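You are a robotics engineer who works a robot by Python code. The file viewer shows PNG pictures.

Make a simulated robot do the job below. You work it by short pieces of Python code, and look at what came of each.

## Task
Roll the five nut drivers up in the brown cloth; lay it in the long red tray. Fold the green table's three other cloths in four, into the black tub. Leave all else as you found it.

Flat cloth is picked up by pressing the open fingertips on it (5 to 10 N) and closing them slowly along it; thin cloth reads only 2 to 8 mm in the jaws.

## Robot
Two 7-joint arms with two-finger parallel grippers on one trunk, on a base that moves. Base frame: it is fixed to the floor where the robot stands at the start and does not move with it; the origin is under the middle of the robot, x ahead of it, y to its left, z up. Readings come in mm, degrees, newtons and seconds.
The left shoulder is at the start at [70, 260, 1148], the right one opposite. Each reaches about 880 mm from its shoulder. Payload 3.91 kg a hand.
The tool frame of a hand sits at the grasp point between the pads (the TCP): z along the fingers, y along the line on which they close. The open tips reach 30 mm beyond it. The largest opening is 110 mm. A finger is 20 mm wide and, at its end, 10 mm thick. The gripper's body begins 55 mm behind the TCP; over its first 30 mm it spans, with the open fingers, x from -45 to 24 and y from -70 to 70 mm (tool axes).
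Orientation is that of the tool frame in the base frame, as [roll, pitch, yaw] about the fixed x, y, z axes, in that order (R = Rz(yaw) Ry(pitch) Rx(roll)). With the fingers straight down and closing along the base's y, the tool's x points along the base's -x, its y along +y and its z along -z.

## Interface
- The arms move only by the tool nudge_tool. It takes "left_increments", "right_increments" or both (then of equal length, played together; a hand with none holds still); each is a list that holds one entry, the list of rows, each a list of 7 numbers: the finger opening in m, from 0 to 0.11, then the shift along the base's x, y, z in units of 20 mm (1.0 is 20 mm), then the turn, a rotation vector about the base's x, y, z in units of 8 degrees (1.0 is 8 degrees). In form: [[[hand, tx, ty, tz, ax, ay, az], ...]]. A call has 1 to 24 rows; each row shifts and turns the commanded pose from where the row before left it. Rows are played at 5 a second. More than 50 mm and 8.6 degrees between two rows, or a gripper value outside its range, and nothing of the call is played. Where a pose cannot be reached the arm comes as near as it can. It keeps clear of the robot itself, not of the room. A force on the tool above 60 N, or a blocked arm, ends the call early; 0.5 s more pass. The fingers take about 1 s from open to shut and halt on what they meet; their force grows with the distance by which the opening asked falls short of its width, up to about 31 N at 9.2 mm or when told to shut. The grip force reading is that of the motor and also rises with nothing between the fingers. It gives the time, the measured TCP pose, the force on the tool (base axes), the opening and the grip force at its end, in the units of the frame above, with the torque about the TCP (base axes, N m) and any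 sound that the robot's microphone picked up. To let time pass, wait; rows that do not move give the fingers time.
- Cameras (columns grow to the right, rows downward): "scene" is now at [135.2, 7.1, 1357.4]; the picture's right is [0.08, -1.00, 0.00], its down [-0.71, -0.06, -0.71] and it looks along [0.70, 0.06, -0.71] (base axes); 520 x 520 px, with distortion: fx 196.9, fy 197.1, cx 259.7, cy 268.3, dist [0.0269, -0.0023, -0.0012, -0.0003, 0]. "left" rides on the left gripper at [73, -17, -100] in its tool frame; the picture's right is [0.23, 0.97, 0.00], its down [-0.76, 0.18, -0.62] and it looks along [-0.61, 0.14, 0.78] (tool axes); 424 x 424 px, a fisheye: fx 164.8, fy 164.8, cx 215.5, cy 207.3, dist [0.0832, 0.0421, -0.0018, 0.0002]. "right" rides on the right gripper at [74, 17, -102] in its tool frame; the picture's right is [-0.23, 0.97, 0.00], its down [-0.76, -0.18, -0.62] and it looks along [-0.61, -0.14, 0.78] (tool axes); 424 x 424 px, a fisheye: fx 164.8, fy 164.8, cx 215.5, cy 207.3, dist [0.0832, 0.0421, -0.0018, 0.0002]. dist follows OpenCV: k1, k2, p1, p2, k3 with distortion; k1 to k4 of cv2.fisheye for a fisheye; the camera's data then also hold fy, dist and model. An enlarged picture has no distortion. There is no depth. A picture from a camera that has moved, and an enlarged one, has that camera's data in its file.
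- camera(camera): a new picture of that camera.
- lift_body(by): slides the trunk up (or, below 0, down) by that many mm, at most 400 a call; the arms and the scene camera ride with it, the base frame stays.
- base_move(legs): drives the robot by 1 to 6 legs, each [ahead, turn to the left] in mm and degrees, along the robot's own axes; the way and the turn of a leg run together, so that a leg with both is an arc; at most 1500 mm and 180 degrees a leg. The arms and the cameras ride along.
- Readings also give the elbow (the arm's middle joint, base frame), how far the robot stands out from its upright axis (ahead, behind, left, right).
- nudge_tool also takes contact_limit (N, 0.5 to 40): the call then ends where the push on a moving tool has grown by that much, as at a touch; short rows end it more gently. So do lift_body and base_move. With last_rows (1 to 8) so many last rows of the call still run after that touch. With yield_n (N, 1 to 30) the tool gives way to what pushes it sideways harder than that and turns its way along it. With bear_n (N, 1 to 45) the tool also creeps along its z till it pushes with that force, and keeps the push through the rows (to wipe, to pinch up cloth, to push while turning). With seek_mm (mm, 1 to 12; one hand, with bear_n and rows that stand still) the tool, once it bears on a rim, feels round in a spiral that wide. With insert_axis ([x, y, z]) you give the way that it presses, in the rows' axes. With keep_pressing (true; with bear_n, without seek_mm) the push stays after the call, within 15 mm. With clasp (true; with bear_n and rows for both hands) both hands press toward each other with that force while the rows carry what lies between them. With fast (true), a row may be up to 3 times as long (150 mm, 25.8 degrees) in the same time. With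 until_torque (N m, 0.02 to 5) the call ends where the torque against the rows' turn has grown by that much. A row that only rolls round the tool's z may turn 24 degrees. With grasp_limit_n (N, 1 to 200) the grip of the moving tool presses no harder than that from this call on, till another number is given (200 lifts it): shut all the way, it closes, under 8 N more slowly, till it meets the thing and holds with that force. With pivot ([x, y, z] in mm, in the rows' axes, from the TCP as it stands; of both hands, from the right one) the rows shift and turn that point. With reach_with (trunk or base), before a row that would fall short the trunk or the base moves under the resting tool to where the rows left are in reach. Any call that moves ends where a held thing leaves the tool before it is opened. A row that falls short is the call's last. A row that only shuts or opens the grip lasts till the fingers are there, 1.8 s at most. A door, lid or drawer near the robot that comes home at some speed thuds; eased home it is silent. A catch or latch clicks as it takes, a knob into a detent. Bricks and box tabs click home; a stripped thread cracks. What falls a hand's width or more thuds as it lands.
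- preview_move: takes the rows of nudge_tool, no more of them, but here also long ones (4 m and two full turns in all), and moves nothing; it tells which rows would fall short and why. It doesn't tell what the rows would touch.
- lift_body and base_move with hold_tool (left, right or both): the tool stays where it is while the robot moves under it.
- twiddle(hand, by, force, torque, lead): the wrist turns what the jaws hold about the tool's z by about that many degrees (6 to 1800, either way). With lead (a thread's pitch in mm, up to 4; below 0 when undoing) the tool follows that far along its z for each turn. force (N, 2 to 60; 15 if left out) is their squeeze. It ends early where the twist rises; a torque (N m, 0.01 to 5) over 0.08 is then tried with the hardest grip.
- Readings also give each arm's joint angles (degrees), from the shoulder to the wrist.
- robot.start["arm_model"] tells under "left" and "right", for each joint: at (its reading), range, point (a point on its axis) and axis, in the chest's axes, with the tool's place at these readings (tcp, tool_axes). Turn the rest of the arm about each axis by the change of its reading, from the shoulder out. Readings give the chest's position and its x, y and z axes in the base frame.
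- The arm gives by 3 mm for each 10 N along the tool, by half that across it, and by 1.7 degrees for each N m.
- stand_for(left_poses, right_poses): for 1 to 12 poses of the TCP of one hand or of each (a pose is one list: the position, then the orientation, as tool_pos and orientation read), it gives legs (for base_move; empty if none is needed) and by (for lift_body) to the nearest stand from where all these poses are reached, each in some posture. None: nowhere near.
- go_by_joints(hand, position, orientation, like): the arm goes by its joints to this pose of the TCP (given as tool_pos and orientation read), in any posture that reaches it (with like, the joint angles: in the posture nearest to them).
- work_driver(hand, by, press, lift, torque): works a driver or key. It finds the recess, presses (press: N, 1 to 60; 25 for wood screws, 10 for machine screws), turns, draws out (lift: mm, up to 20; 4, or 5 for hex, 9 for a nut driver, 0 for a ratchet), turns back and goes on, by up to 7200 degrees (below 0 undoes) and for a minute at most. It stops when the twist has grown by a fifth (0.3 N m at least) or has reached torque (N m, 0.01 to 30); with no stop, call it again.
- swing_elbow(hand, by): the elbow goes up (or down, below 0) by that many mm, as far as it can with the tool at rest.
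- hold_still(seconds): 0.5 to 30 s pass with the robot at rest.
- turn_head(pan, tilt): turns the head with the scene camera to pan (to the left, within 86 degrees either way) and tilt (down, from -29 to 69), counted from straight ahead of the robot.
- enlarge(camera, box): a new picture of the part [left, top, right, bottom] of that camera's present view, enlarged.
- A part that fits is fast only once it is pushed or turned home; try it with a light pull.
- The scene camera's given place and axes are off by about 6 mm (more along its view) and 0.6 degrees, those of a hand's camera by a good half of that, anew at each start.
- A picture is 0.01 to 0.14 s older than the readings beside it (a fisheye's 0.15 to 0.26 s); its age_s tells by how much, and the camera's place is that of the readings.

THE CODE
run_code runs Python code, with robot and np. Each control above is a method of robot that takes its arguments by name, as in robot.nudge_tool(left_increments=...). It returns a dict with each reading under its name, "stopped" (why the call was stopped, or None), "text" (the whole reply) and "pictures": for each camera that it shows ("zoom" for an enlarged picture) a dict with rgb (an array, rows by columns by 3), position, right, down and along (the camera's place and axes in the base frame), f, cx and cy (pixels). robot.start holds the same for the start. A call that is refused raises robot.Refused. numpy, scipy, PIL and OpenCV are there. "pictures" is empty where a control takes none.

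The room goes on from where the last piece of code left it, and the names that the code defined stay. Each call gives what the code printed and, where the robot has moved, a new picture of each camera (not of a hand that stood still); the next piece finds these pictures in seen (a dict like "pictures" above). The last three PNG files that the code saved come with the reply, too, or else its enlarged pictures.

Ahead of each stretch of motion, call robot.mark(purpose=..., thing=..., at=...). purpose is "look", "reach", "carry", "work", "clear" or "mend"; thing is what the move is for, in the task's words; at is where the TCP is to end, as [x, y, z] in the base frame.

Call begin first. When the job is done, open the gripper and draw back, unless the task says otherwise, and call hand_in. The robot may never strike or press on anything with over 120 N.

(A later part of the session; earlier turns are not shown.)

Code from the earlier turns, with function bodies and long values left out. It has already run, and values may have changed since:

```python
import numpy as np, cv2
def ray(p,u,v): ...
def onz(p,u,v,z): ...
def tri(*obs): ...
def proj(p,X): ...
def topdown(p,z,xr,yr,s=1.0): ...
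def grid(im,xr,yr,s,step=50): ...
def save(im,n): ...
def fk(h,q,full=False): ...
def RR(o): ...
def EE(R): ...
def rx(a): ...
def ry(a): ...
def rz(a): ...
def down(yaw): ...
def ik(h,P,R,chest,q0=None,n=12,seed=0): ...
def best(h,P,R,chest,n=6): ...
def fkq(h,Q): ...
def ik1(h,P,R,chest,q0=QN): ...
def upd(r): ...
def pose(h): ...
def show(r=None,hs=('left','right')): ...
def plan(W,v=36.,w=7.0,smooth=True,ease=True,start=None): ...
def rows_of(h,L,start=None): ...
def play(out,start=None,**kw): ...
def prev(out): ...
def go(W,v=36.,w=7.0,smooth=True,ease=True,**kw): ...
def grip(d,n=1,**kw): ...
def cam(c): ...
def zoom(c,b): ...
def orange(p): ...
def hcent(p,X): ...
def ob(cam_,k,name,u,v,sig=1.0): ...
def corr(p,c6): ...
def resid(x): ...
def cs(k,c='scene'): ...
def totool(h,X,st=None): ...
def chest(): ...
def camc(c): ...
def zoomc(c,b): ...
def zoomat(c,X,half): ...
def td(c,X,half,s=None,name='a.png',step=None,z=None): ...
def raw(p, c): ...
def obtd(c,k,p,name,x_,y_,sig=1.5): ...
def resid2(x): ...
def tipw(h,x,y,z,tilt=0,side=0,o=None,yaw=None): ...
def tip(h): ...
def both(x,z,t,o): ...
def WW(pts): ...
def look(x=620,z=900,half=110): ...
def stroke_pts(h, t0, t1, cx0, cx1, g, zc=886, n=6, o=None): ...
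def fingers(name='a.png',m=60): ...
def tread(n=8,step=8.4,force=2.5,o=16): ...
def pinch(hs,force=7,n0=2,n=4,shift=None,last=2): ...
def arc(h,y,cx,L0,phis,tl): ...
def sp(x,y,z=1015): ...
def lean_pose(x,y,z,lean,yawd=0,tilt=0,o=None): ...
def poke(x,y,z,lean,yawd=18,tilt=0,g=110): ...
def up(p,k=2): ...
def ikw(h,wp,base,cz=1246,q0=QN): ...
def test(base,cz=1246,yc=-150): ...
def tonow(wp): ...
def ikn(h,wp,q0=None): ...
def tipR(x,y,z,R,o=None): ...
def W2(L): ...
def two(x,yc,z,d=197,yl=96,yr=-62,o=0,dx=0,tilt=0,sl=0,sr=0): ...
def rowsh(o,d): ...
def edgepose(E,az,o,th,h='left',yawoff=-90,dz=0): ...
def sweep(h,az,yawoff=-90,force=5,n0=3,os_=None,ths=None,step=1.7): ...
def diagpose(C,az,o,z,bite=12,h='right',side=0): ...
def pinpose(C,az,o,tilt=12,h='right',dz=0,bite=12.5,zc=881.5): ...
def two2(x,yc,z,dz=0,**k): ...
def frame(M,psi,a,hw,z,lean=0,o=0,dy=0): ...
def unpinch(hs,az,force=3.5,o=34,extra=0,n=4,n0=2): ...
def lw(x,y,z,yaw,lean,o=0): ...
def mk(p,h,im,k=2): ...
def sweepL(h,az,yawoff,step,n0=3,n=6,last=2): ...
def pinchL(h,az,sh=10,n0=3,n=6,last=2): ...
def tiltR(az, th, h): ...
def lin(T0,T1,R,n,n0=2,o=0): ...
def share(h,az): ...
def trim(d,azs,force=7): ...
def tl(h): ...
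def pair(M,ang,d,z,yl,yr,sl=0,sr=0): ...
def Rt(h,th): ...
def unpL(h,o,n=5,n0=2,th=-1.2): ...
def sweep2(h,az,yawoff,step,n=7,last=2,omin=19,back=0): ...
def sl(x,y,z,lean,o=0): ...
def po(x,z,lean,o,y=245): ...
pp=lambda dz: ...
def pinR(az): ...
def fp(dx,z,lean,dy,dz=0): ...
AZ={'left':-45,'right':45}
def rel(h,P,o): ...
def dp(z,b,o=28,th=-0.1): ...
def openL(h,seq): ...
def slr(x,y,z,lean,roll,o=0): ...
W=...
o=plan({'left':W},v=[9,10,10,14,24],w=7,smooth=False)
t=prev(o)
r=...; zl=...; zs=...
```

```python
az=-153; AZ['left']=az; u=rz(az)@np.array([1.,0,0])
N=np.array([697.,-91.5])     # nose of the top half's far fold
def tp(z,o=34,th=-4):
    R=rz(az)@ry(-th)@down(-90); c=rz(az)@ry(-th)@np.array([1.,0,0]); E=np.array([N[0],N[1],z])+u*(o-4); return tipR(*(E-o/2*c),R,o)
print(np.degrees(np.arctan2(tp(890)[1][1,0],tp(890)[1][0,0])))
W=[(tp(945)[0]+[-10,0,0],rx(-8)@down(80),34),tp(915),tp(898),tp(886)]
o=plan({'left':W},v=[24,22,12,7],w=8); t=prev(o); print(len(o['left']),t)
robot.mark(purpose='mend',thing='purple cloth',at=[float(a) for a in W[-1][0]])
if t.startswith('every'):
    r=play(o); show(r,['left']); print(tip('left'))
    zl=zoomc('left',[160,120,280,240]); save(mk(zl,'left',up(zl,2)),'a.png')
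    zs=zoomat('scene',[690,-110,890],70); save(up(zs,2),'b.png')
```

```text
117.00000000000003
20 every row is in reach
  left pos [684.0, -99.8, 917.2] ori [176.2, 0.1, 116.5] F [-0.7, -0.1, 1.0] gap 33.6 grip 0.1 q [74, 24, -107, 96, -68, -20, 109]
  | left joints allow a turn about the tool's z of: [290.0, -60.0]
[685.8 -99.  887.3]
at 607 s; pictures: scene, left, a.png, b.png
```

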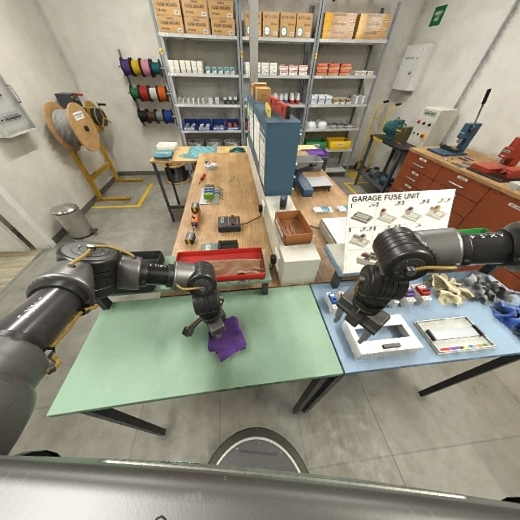

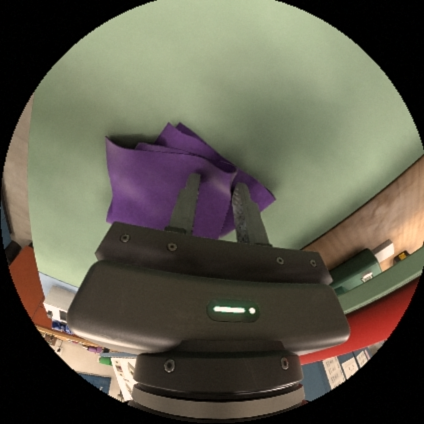

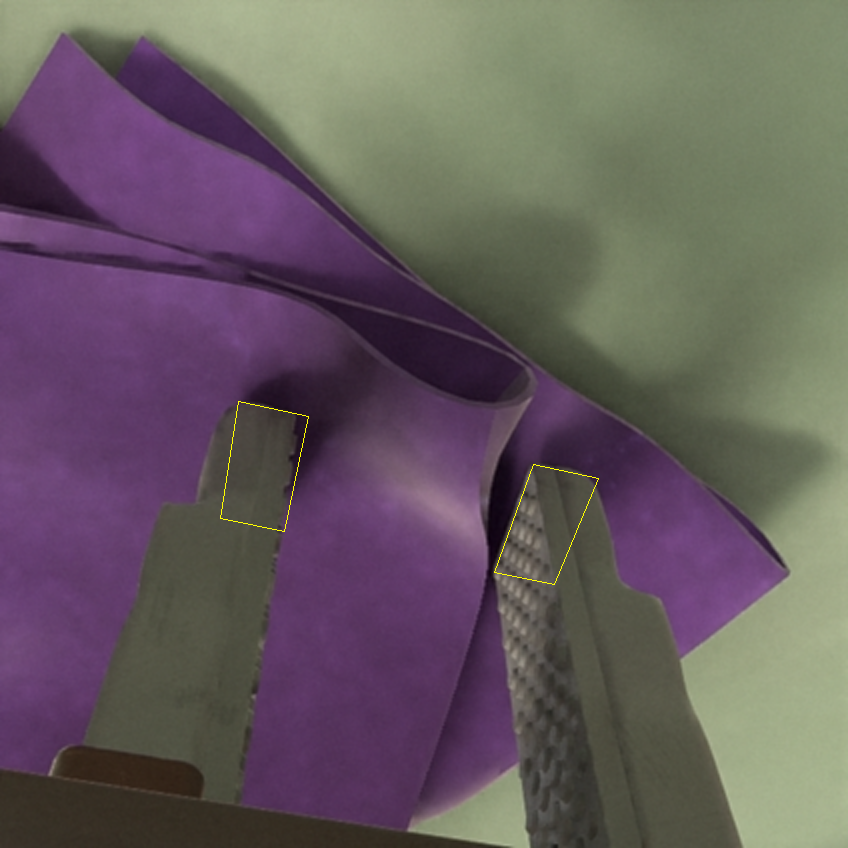

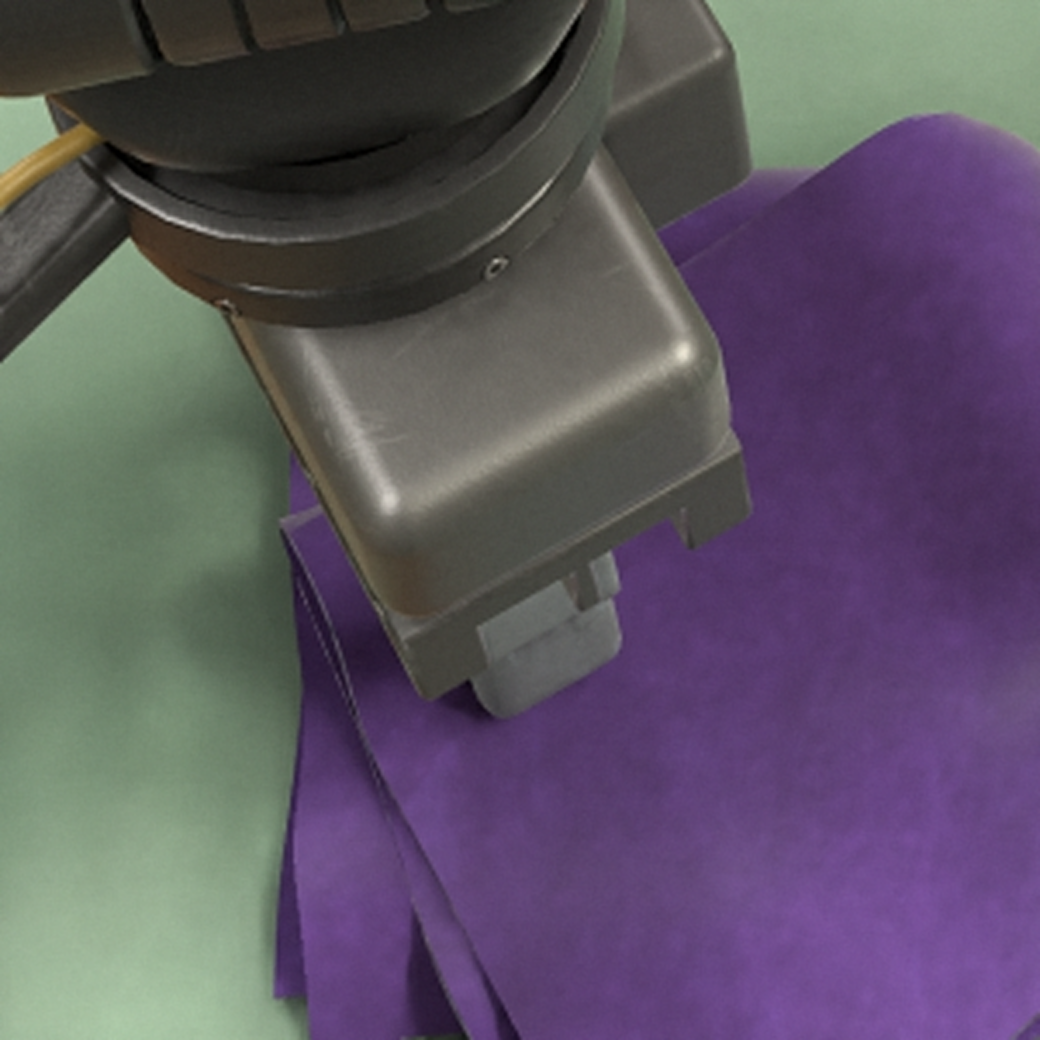

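```python
r=play({'left':pinchL('left',az,11,n0=2,n=4,last=1)},bear_n=4); show(r,['left']); print(tip('left'))
zl=zoomc('left',[160,120,280,240]); save(up(zl,2),'a.png')
```

```text
left pos [674.2, -103.9, 915.4] ori [176.2, 0.1, 116.9] F [0.1, 0.1, 3.8] gap 2.4 grip 30.8 q [74, 24, -107, 97, -69, -21, 111]
  | left joints allow a turn about the tool's z of: [290.0, -60.0]
[ 676.  -103.   885.5]
at 609 s; pictures: scene, left, a.png
```

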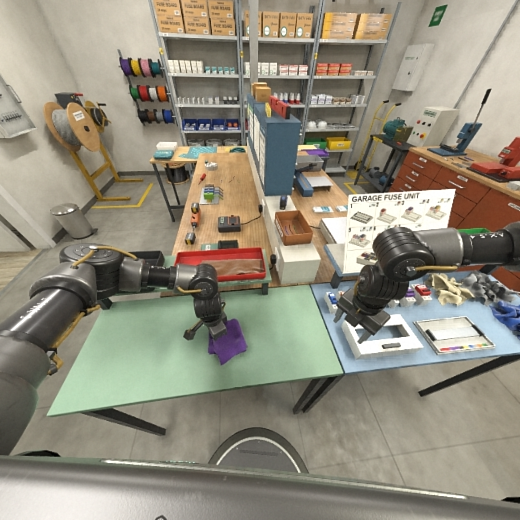

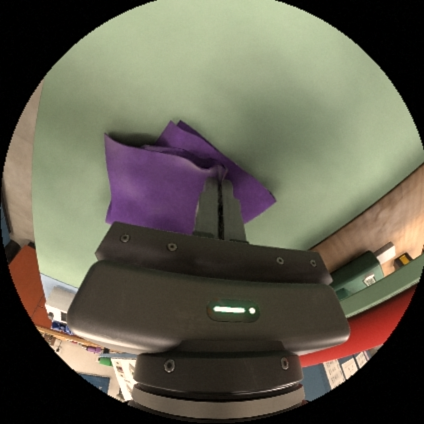

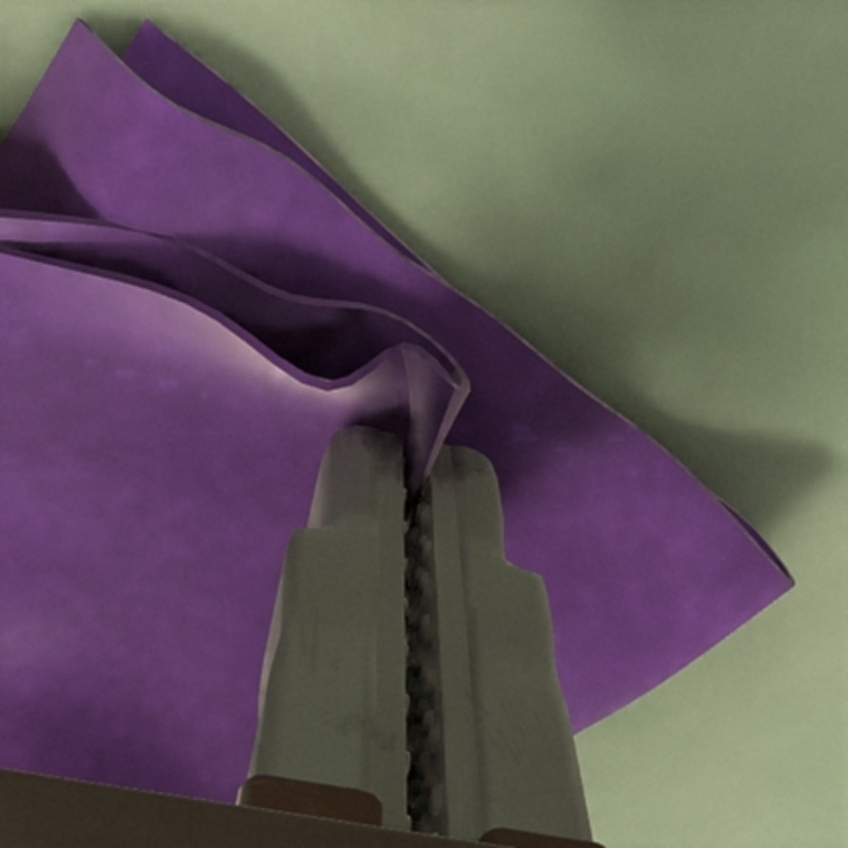

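```python
def yw(x,y,z,yaw,th=-4,o=0): return tipR(x,y,z,rz(yaw+90)@ry(-th)@down(-90),o)
W=[yw(679,-104,912,115),yw(706,-103,924,103),yw(727,-99,915,93),yw(728,-97,903,91)]
o=plan({'left':W},v=[12,12,12,8],w=5); t=prev(o); print(len(o['left']),t)
robot.mark(purpose='mend',thing='purple cloth',at=[726,-97,933])
r=play(o); show(r,['left']); print(tip('left'))
ps,_=td('scene',[670,-140,886],105,name='a.png',step=10)
zl=zoomat('left',[680,-90,890],70); save(up(zl,2),'b.png')
```

```text
10 every row is in reach
  left pos [725.6, -97.0, 931.8] ori [175.8, 0.3, 90.9] F [-1.0, -0.1, 0.5] gap 2.4 grip 31.1 q [77, 25, -108, 91, -65, -15, 77]
  | left joints allow a turn about the tool's z of: [260.0, -100.0]
[727.8 -97.1 901.9]
at 611 s; pictures: scene, left, a.png, b.png
```

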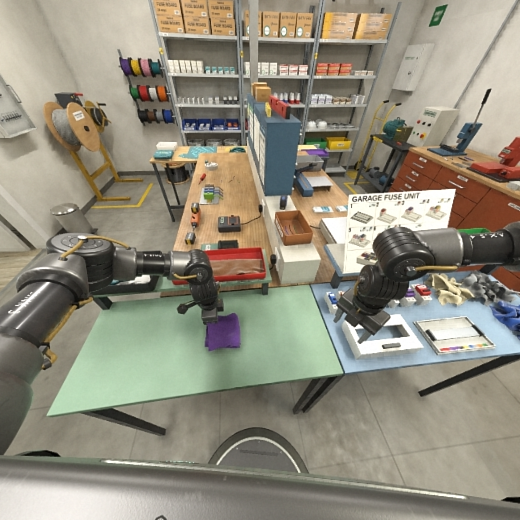

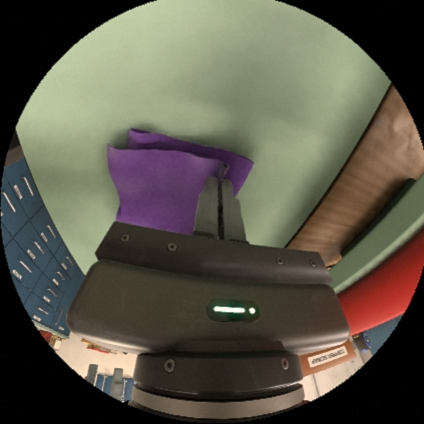

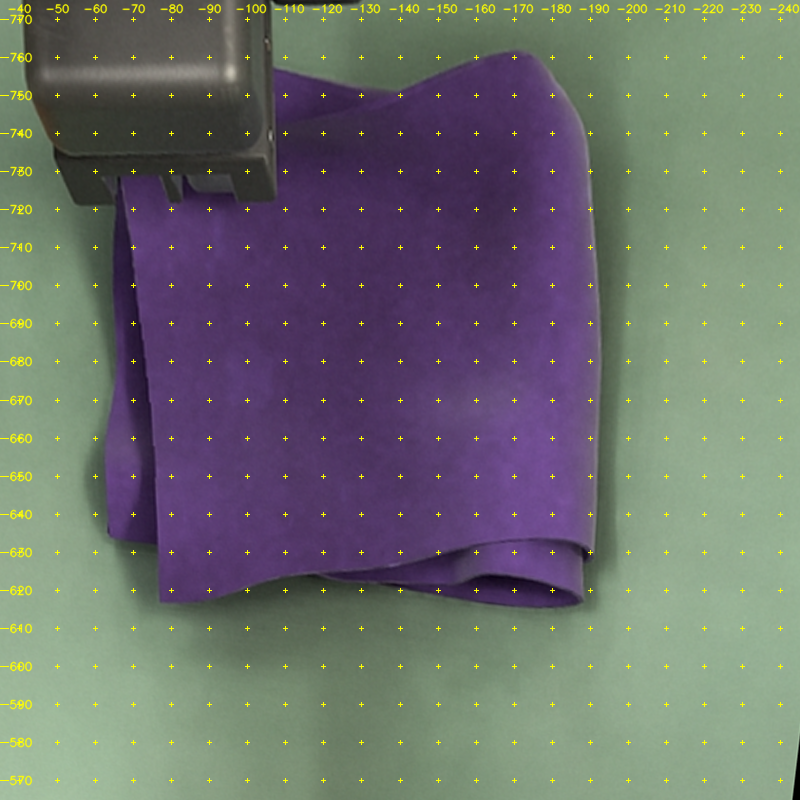

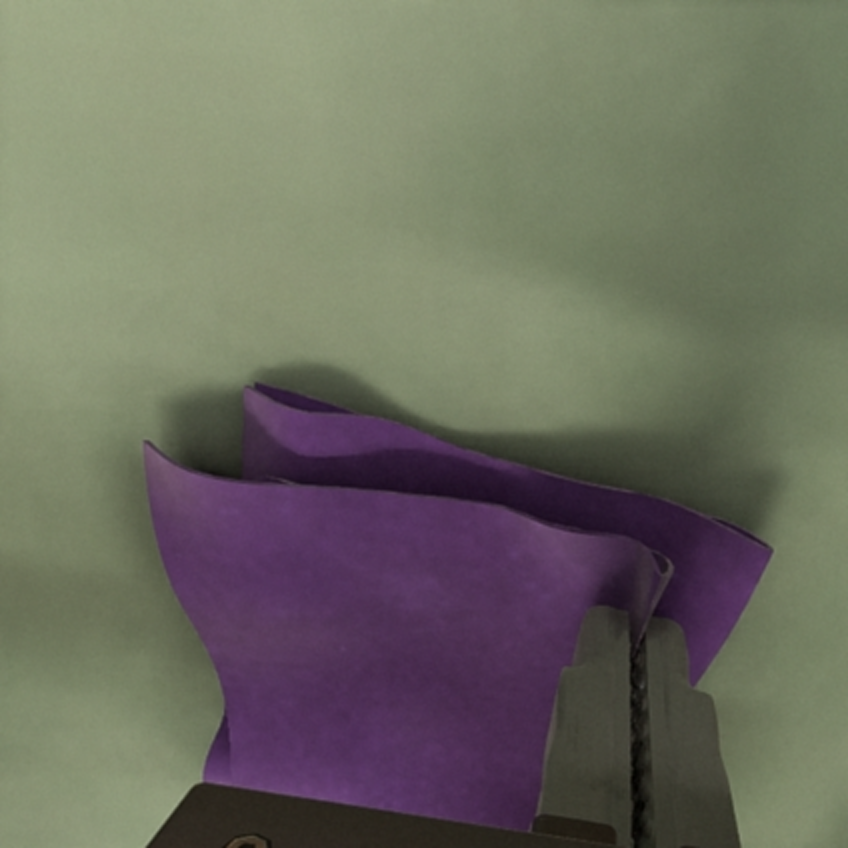

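```python
W=[yw(733,-95,914,90),yw(745,-90,912,88),yw(745,-90,901,88)]
o=plan({'left':W},v=[9,9,8],w=5); t=prev(o); print(len(o['left']),t)
r=play(o); show(r,['left']); print(tip('left'))
zl=zoomat('left',[690,-85,890],70); save(up(zl,2),'b.png')
ps,_=td('scene',[680,-130,886],105,name='a.png',step=10)
```

```text
6 every row is in reach
  left pos [743.5, -90.1, 930.7] ori [176.2, -0.2, 88.0] F [-0.7, 0.0, 0.5] gap 2.4 grip 31.3 q [79, 25, -110, 87, -63, -12, 71]
  | left joints allow a turn about the tool's z of: [260.0, -110.0]
[745.5 -90.1 900.8]
at 613 s; pictures: scene, left, b.png, a.png
```

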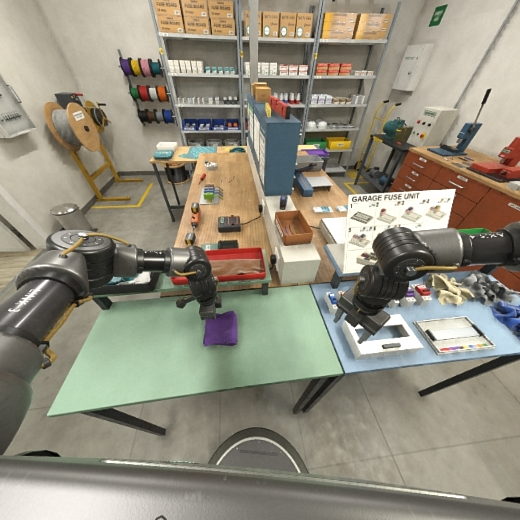

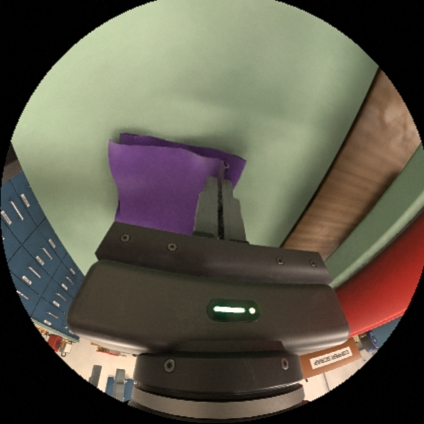

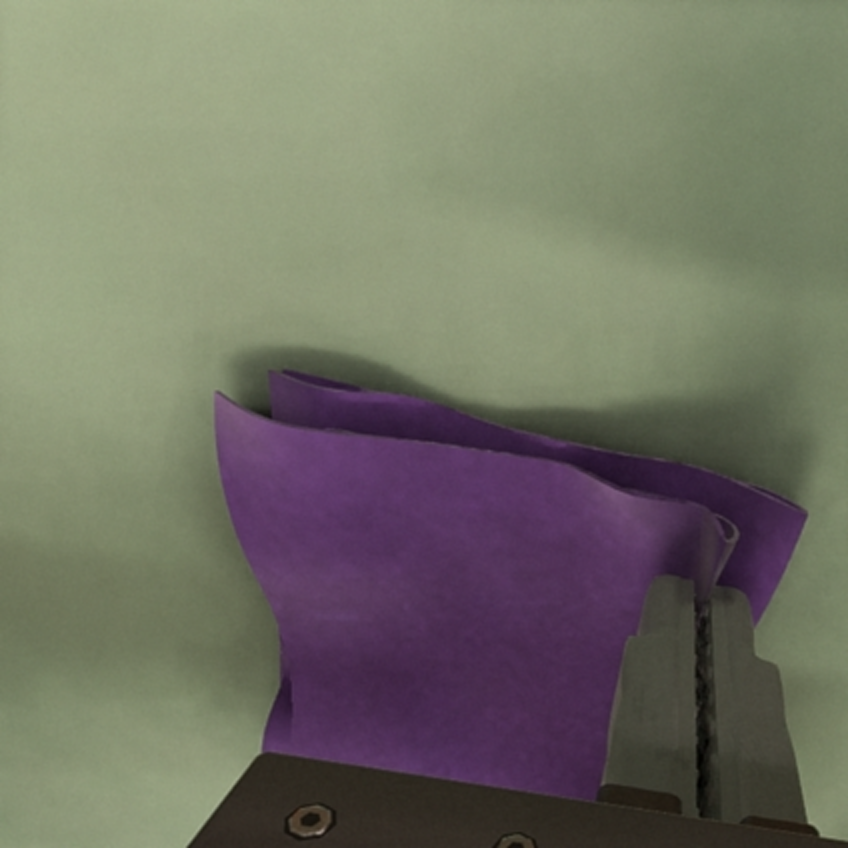

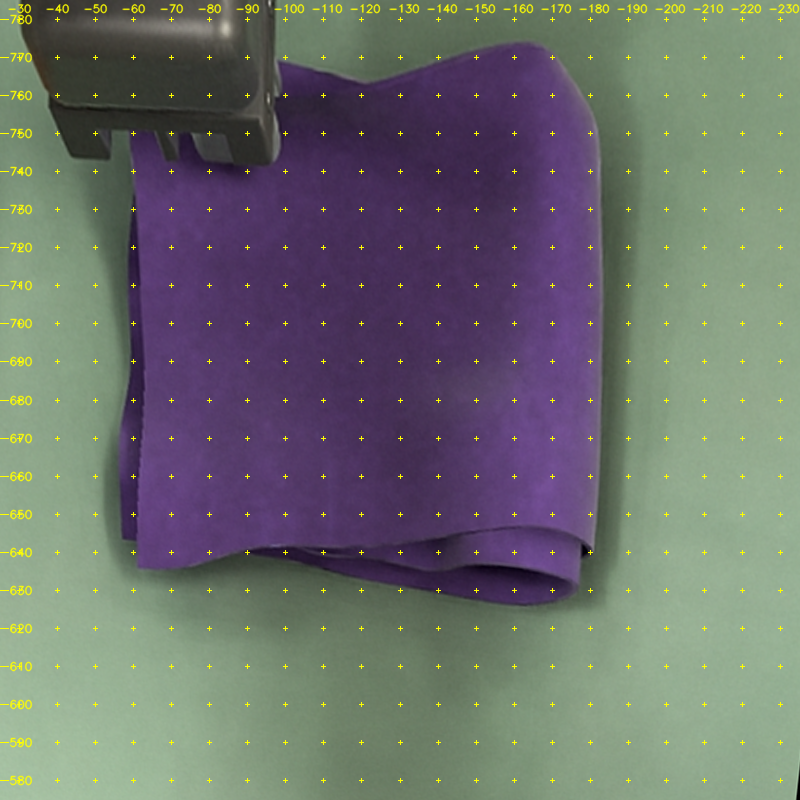

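```python
T=tip('left'); R=pose('left')[1]
robot.mark(purpose='clear',thing='purple cloth',at=[738,-92,965])
r=go({'left':[tipR(*(T+[-1,0,1]),R,22),tipR(*(T+[-6,-2,34]),R,26)]},v=[1.0,16],smooth=False); show(r,['left'])
AZ['left']=90; E=np.array([699,-150,883.8])
W=[tipR(712,-140,945,down(35),37),edgepose(E,90,37,2.5,dz=34)]
o=plan({'left':W},v=[24,16],w=8); t=prev(o); print(len(o['left']),t)
robot.mark(purpose='reach',thing='purple cloth',at=[699,-168,914])
r=play(o); show(r,['left']); print(tip('left'))
pl,_=td('left',[700,-130,890],90,name='a.png',step=10)
zs=zoomat('scene',[690,-130,890],80); save(up(zs,2),'b.png')
for wp in [lw(945,180,1115,-90,-30),lw(866,180,1042,-90,-35),lw(800,150,1180,-90,-28),lw(900,180,1160,-90,-30)]:
    e,m,q=ikn('left',wp,[90,60,-115,80,-45,-10,-150]); print(round(e,1),round(m),q.round())
```

```text
left pos [737.3, -92.4, 964.9] ori [176.2, -0.1, 88.0] F [-1.0, 0.1, 0.5] gap 26.6 grip 0.1 q [82, 26, -108, 92, -67, -11, 75]
  | left joints allow a turn about the tool's z of: [260.0, -100.0]
13 every row is in reach
  left pos [699.5, -169.5, 947.0] ori [-177.5, -0.2, -0.1] F [-0.6, 0.1, 0.5] gap 37.7 grip 0.1 q [86, 10, -121, 88, -60, -3, 0]
  | left joints allow a turn about the tool's z of: [180.0, -180.0]
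[ 699.6 -168.2  917. ]
0.0 25 [  99.   55. -108.   78.  -56.   -9. -147.]
0.0 26 [  82.   67.  -98.   99.  -47.  -28. -146.]
0.0 11 [ 118.   66. -113.  116.  -73.  -13. -121.]
0.0 21 [ 108.   61. -110.   91.  -63.  -11. -140.]
at 618 s; pictures: scene, left, a.png, b.png
```

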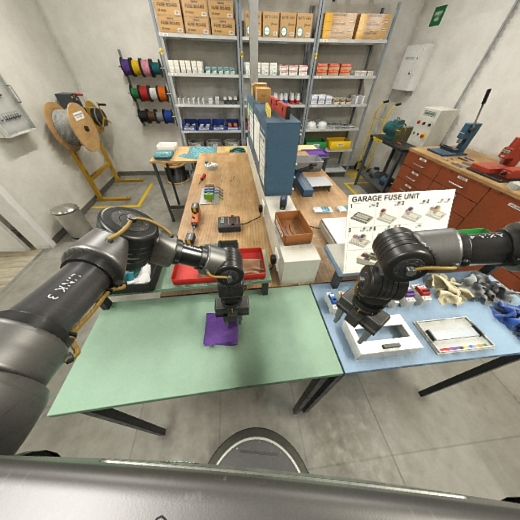

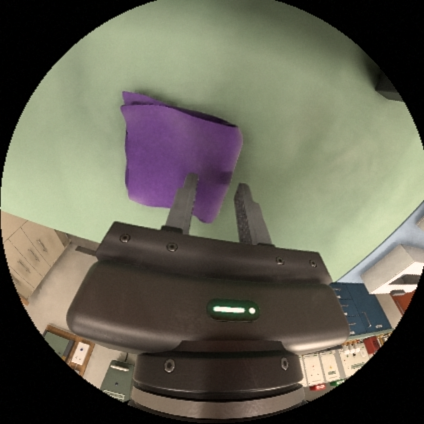

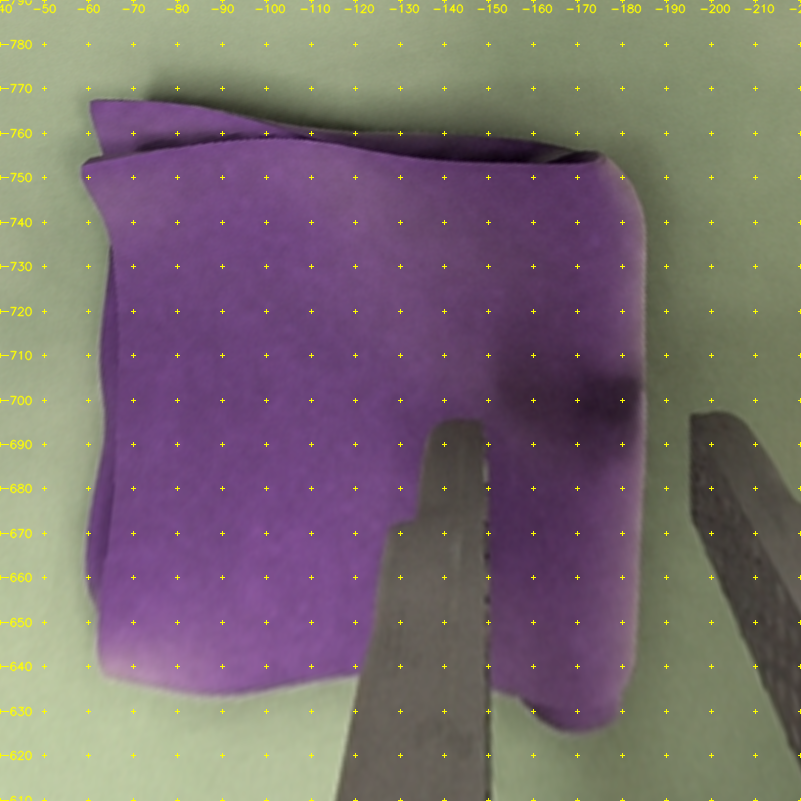

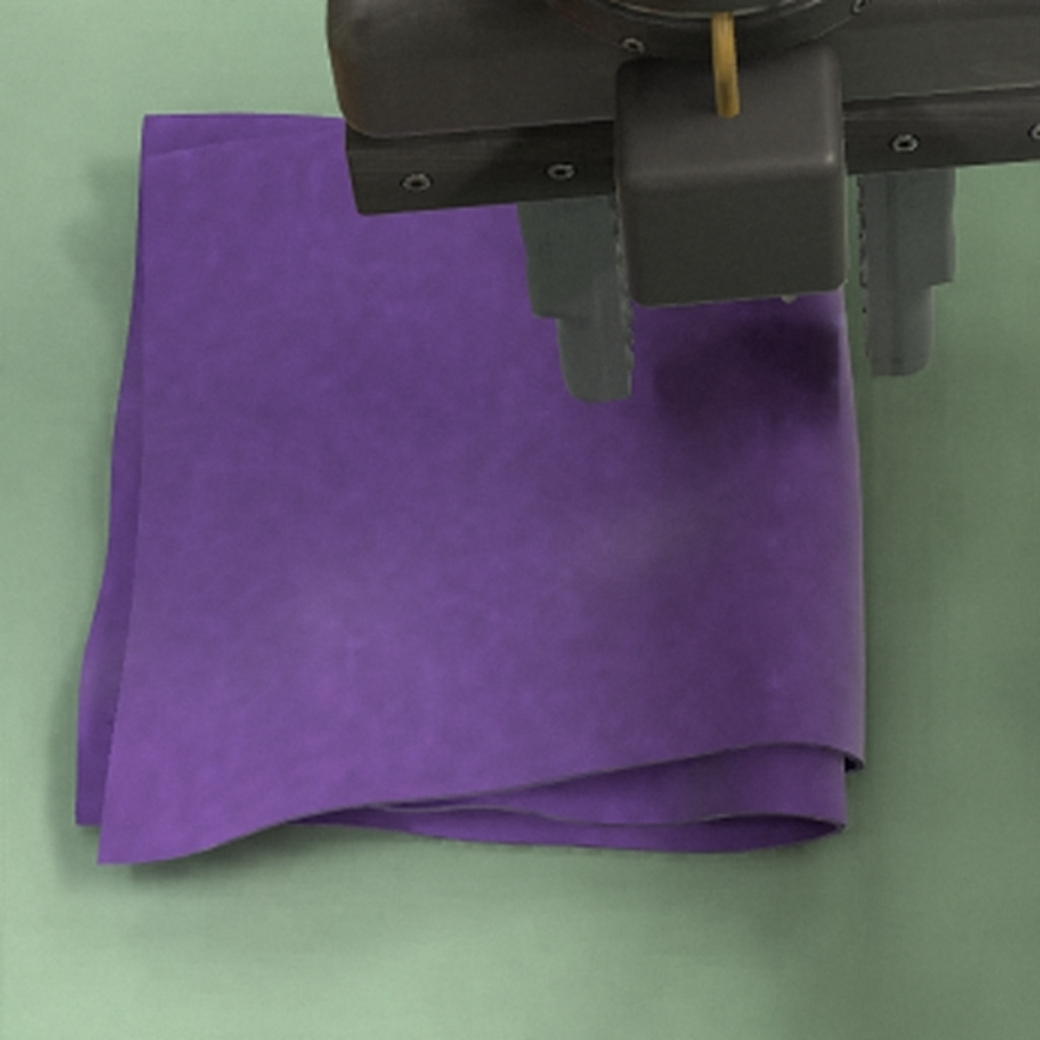

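```python
E=np.array([697,-150,883.8])
r=go({'left':[edgepose(E,90,37,2.8,dz=14),edgepose(E,90,37,2.8,dz=2)]},v=[14,7]); show(r,['left'])
r=play({'left':pinchL('left',90,13,n0=2,n=5,last=1)},bear_n=6); show(r,['left']); print(tip('left'))
zl=zoomc('left',[150,110,290,250]); save(up(zl,2),'a.png')
zs=zoomat('scene',[690,-130,890],80); save(up(zs,2),'b.png')
```

```text
left pos [696.4, -170.1, 915.1] ori [-177.4, 0.3, -0.1] F [-0.8, 0.2, 0.7] gap 37.7 grip 0.1 q [82, 9, -122, 84, -58, -4, -2]
  | left joints allow a turn about the tool's z of: [180.0, -180.0]
  left pos [696.7, -158.0, 913.0] ori [-177.3, 0.1, 0.0] F [-1.5, -1.3, 6.0] gap 13.0 grip 31.5 q [82, 11, -122, 85, -58, -5, -3]
  | left joints allow a turn about the tool's z of: [180.0, -180.0]
[ 696.6 -156.6  883. ]
at 621 s; pictures: scene, left, a.png, b.png
```

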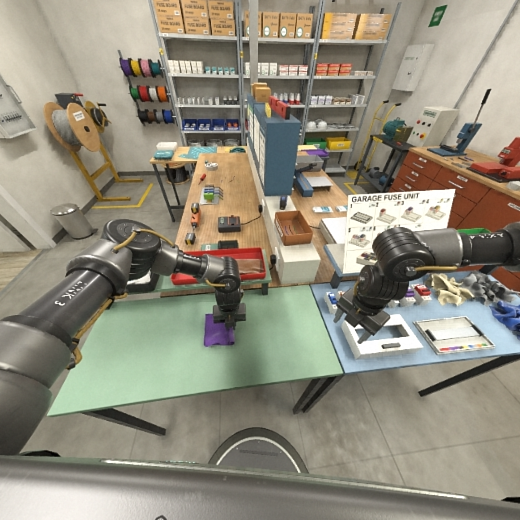

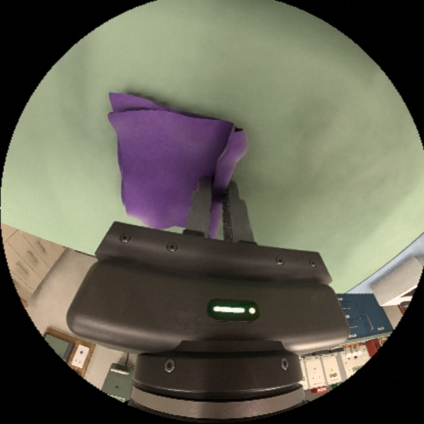

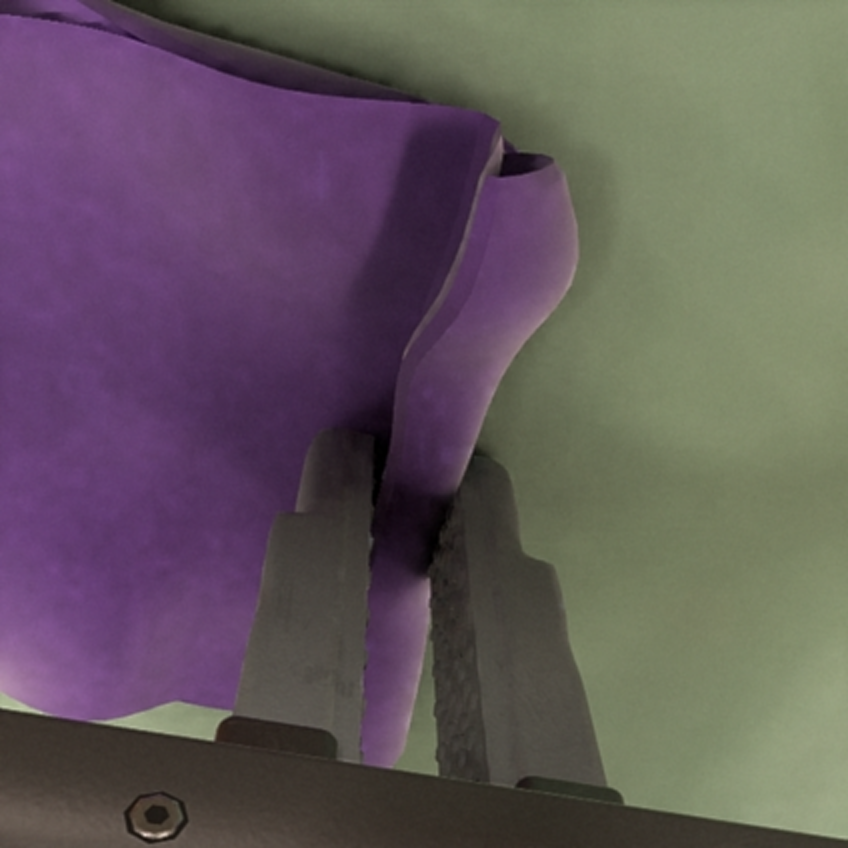

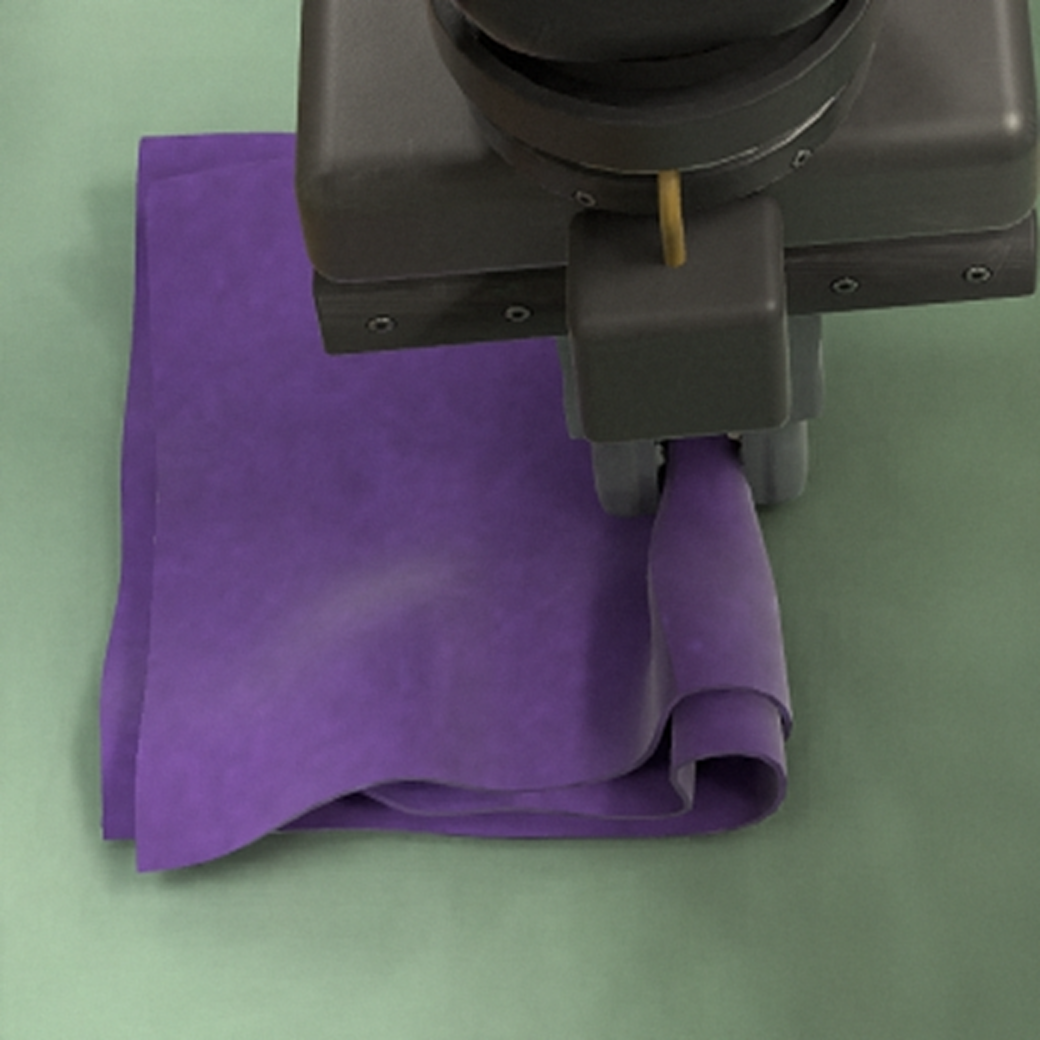

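```python
robot.mark(purpose='carry',thing='purple cloth',at=[850,180,1068])
W=[lw(697,-154,905,0,-8,0),lw(697,-135,955,-3,-18,0),lw(700,-95,1030,-14,-26,0)]
o=plan({'left':W},v=[9,18,24],w=6); t=prev(o); print(len(o['left']),t)
if t.startswith('every'):
    r=play(o); show(r,['left']); print(tip('left'))
    zl=zoomc('left',[130,70,310,250]); save(up(zl,2),'a.png')
    zs=zoomat('scene',[700,-80,980],100); save(up(zs,2),'b.png')
```

```text
10 every row is in reach
  left pos [696.5, -105.9, 1055.9] ori [-154.1, -0.1, -14.0] F [-0.7, 0.1, 0.5] gap 3.6 grip 4.7 q [103, 1, -131, 100, -73, 7, 0]
  | left joints allow a turn about the tool's z of: [170.0, -170.0]
[ 699.7  -93.2 1028.9]
at 624 s; pictures: scene, left, a.png, b.png
```

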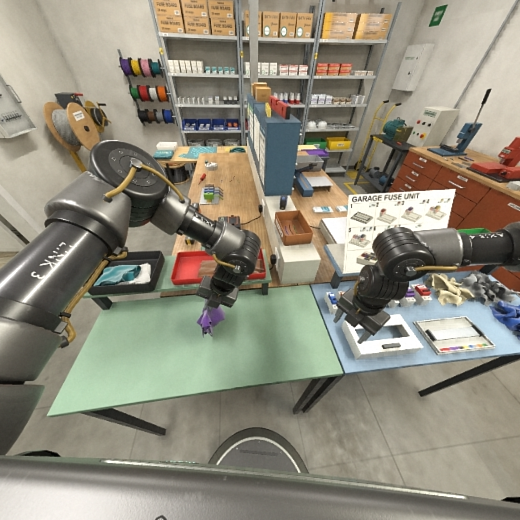

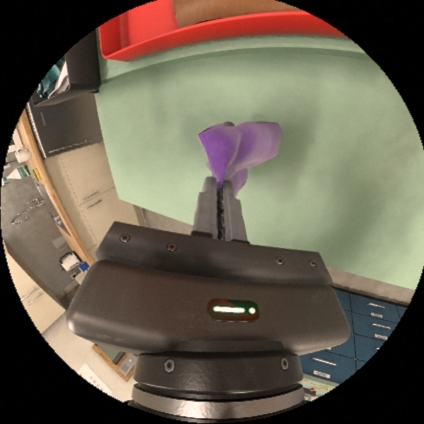

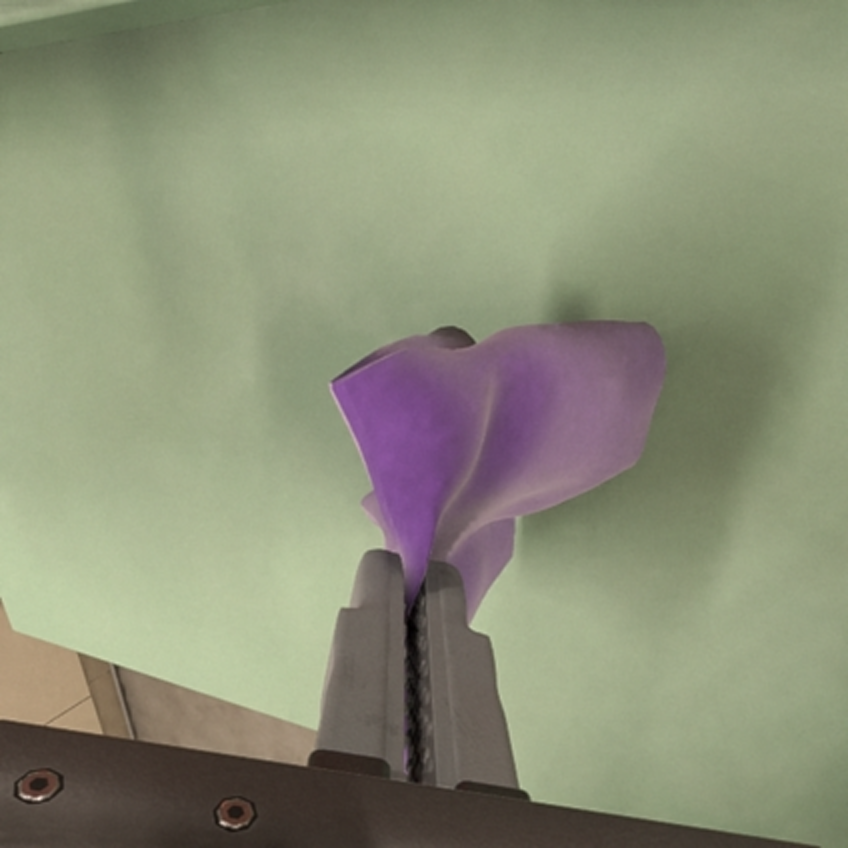

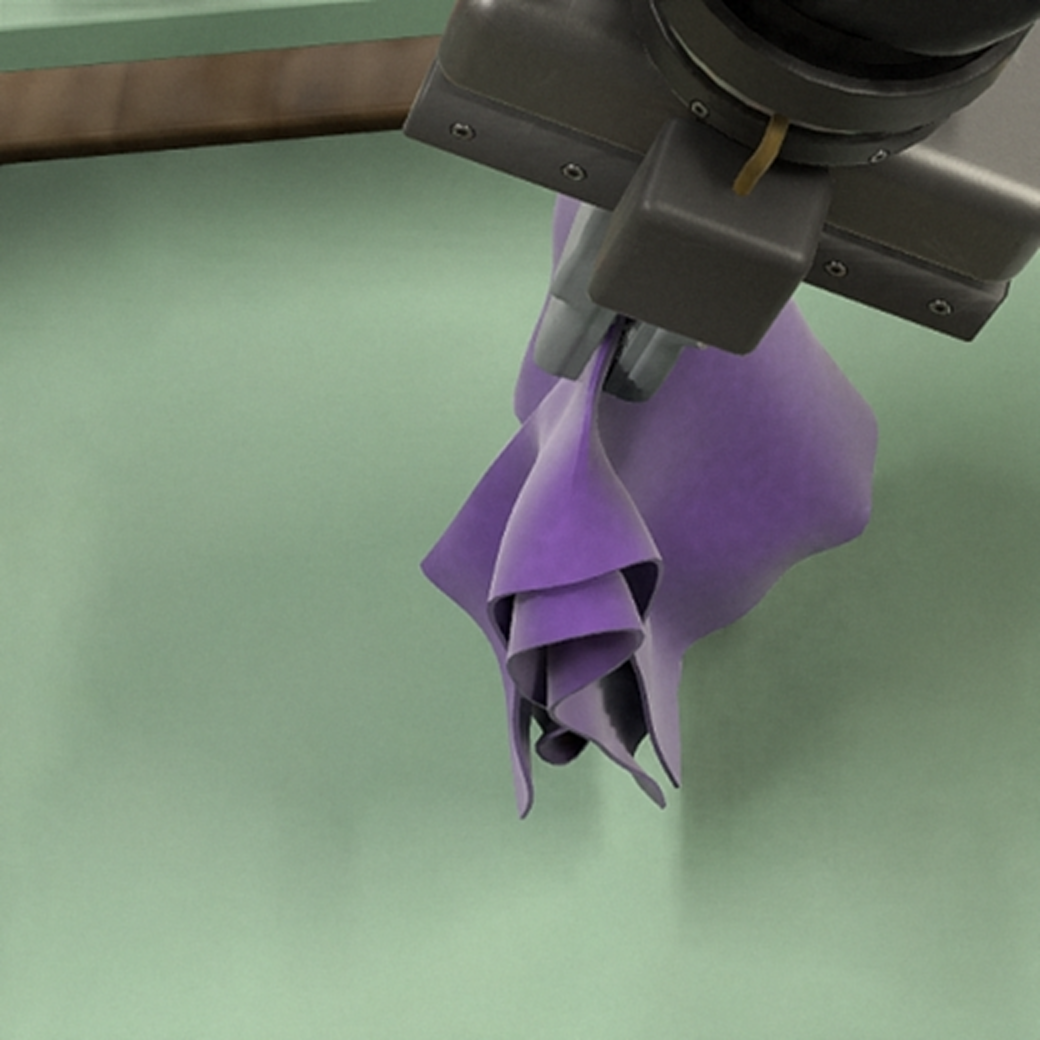

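```python
ps=camc('scene'); pl=camc('left'); pr=camc('right')
print(type(ps), ps.keys() if isinstance(ps,dict) else '')
from PIL import Image
def sv(p,n,k=2):
    im=Image.fromarray(np.asarray(p['rgb']).astype(np.uint8)); im=im.resize((im.width*k,im.height*k),Image.LANCZOS); im.save(n)
sv(ps,'s.png');sv(pl,'l.png');sv(pr,'r.png')
```

```text
<class 'dict'> dict_keys(['position', 'right', 'down', 'along', 'f', 'cx', 'cy', 'fy', 'dist', 'model', 'age_s', 'rgb'])
at 625 s; pictures: s.png, l.png, r.png
```

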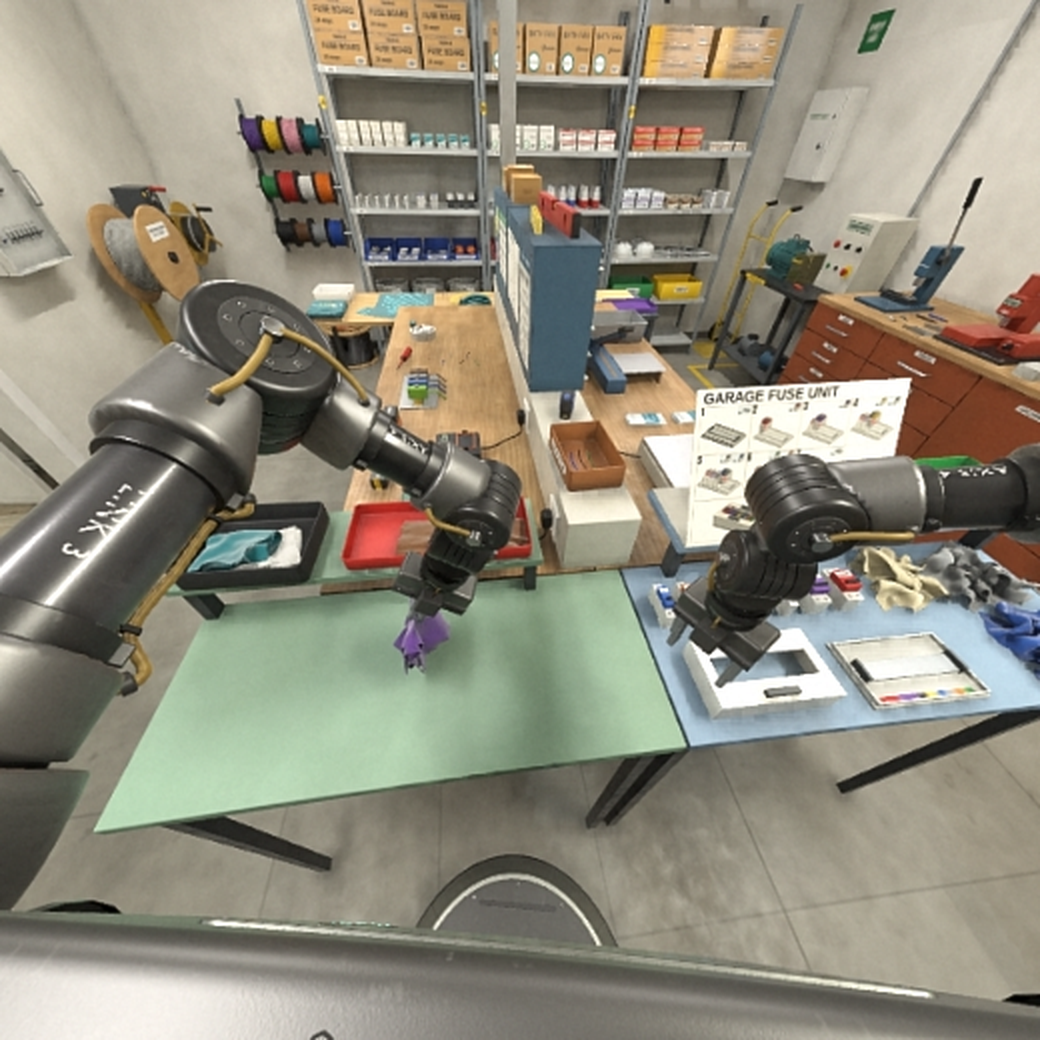

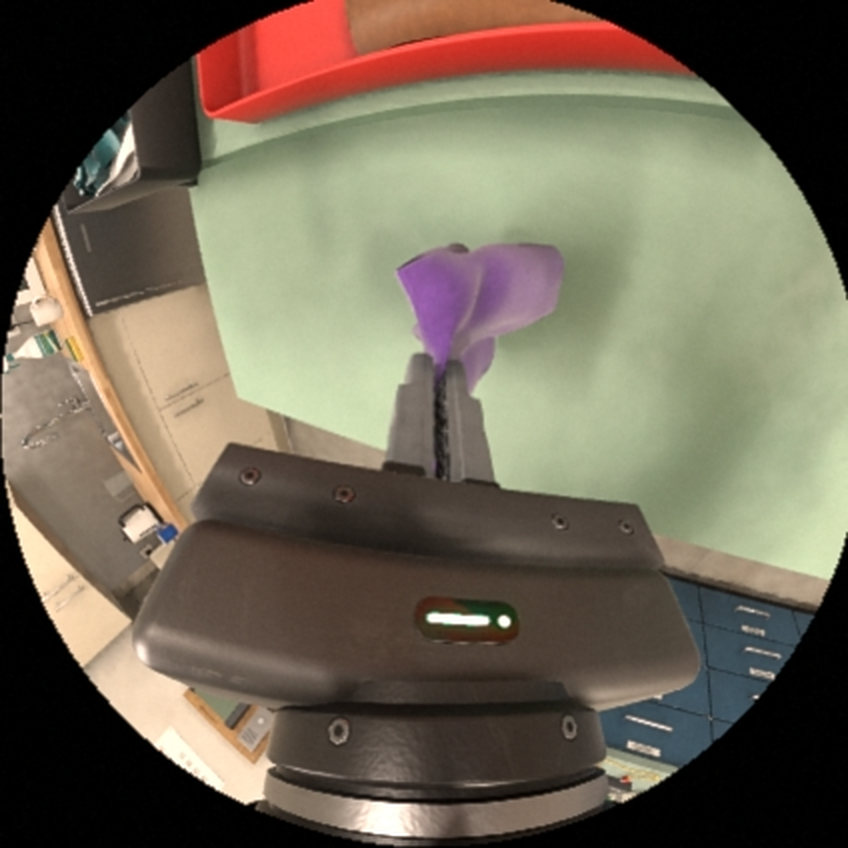

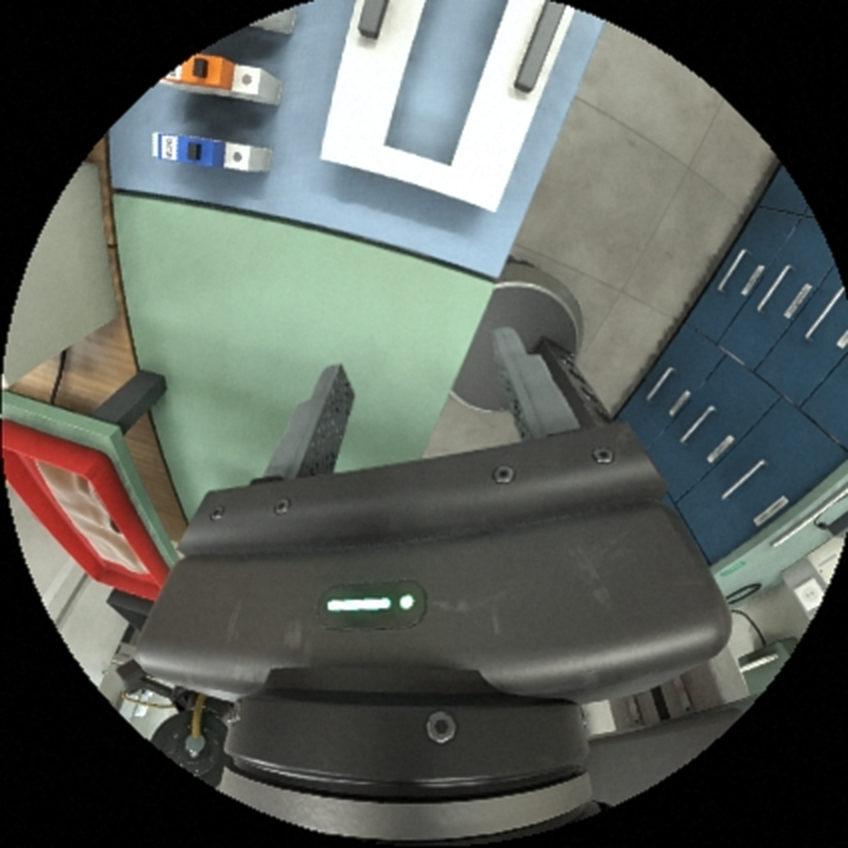

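```python
z=zoomc('scene',[185,295,240,350]); 
z2=zoomc('left',[180,105,300,225])
z3=zoomc('scene',[85,240,175,300])
def sv(p,n,k=1):
    im=Image.fromarray(np.asarray(p['rgb']).astype(np.uint8)); im=im.resize((im.width*k,im.height*k),Image.LANCZOS); im.save(n)
print(z['rgb'].shape,z2['rgb'].shape)
sv(z,'a.png',2);sv(z2,'b.png',2);sv(z3,'c.png',2)
```

```text
(520, 520, 3) (424, 424, 3)
at 625 s; pictures: a.png, b.png, c.png
```

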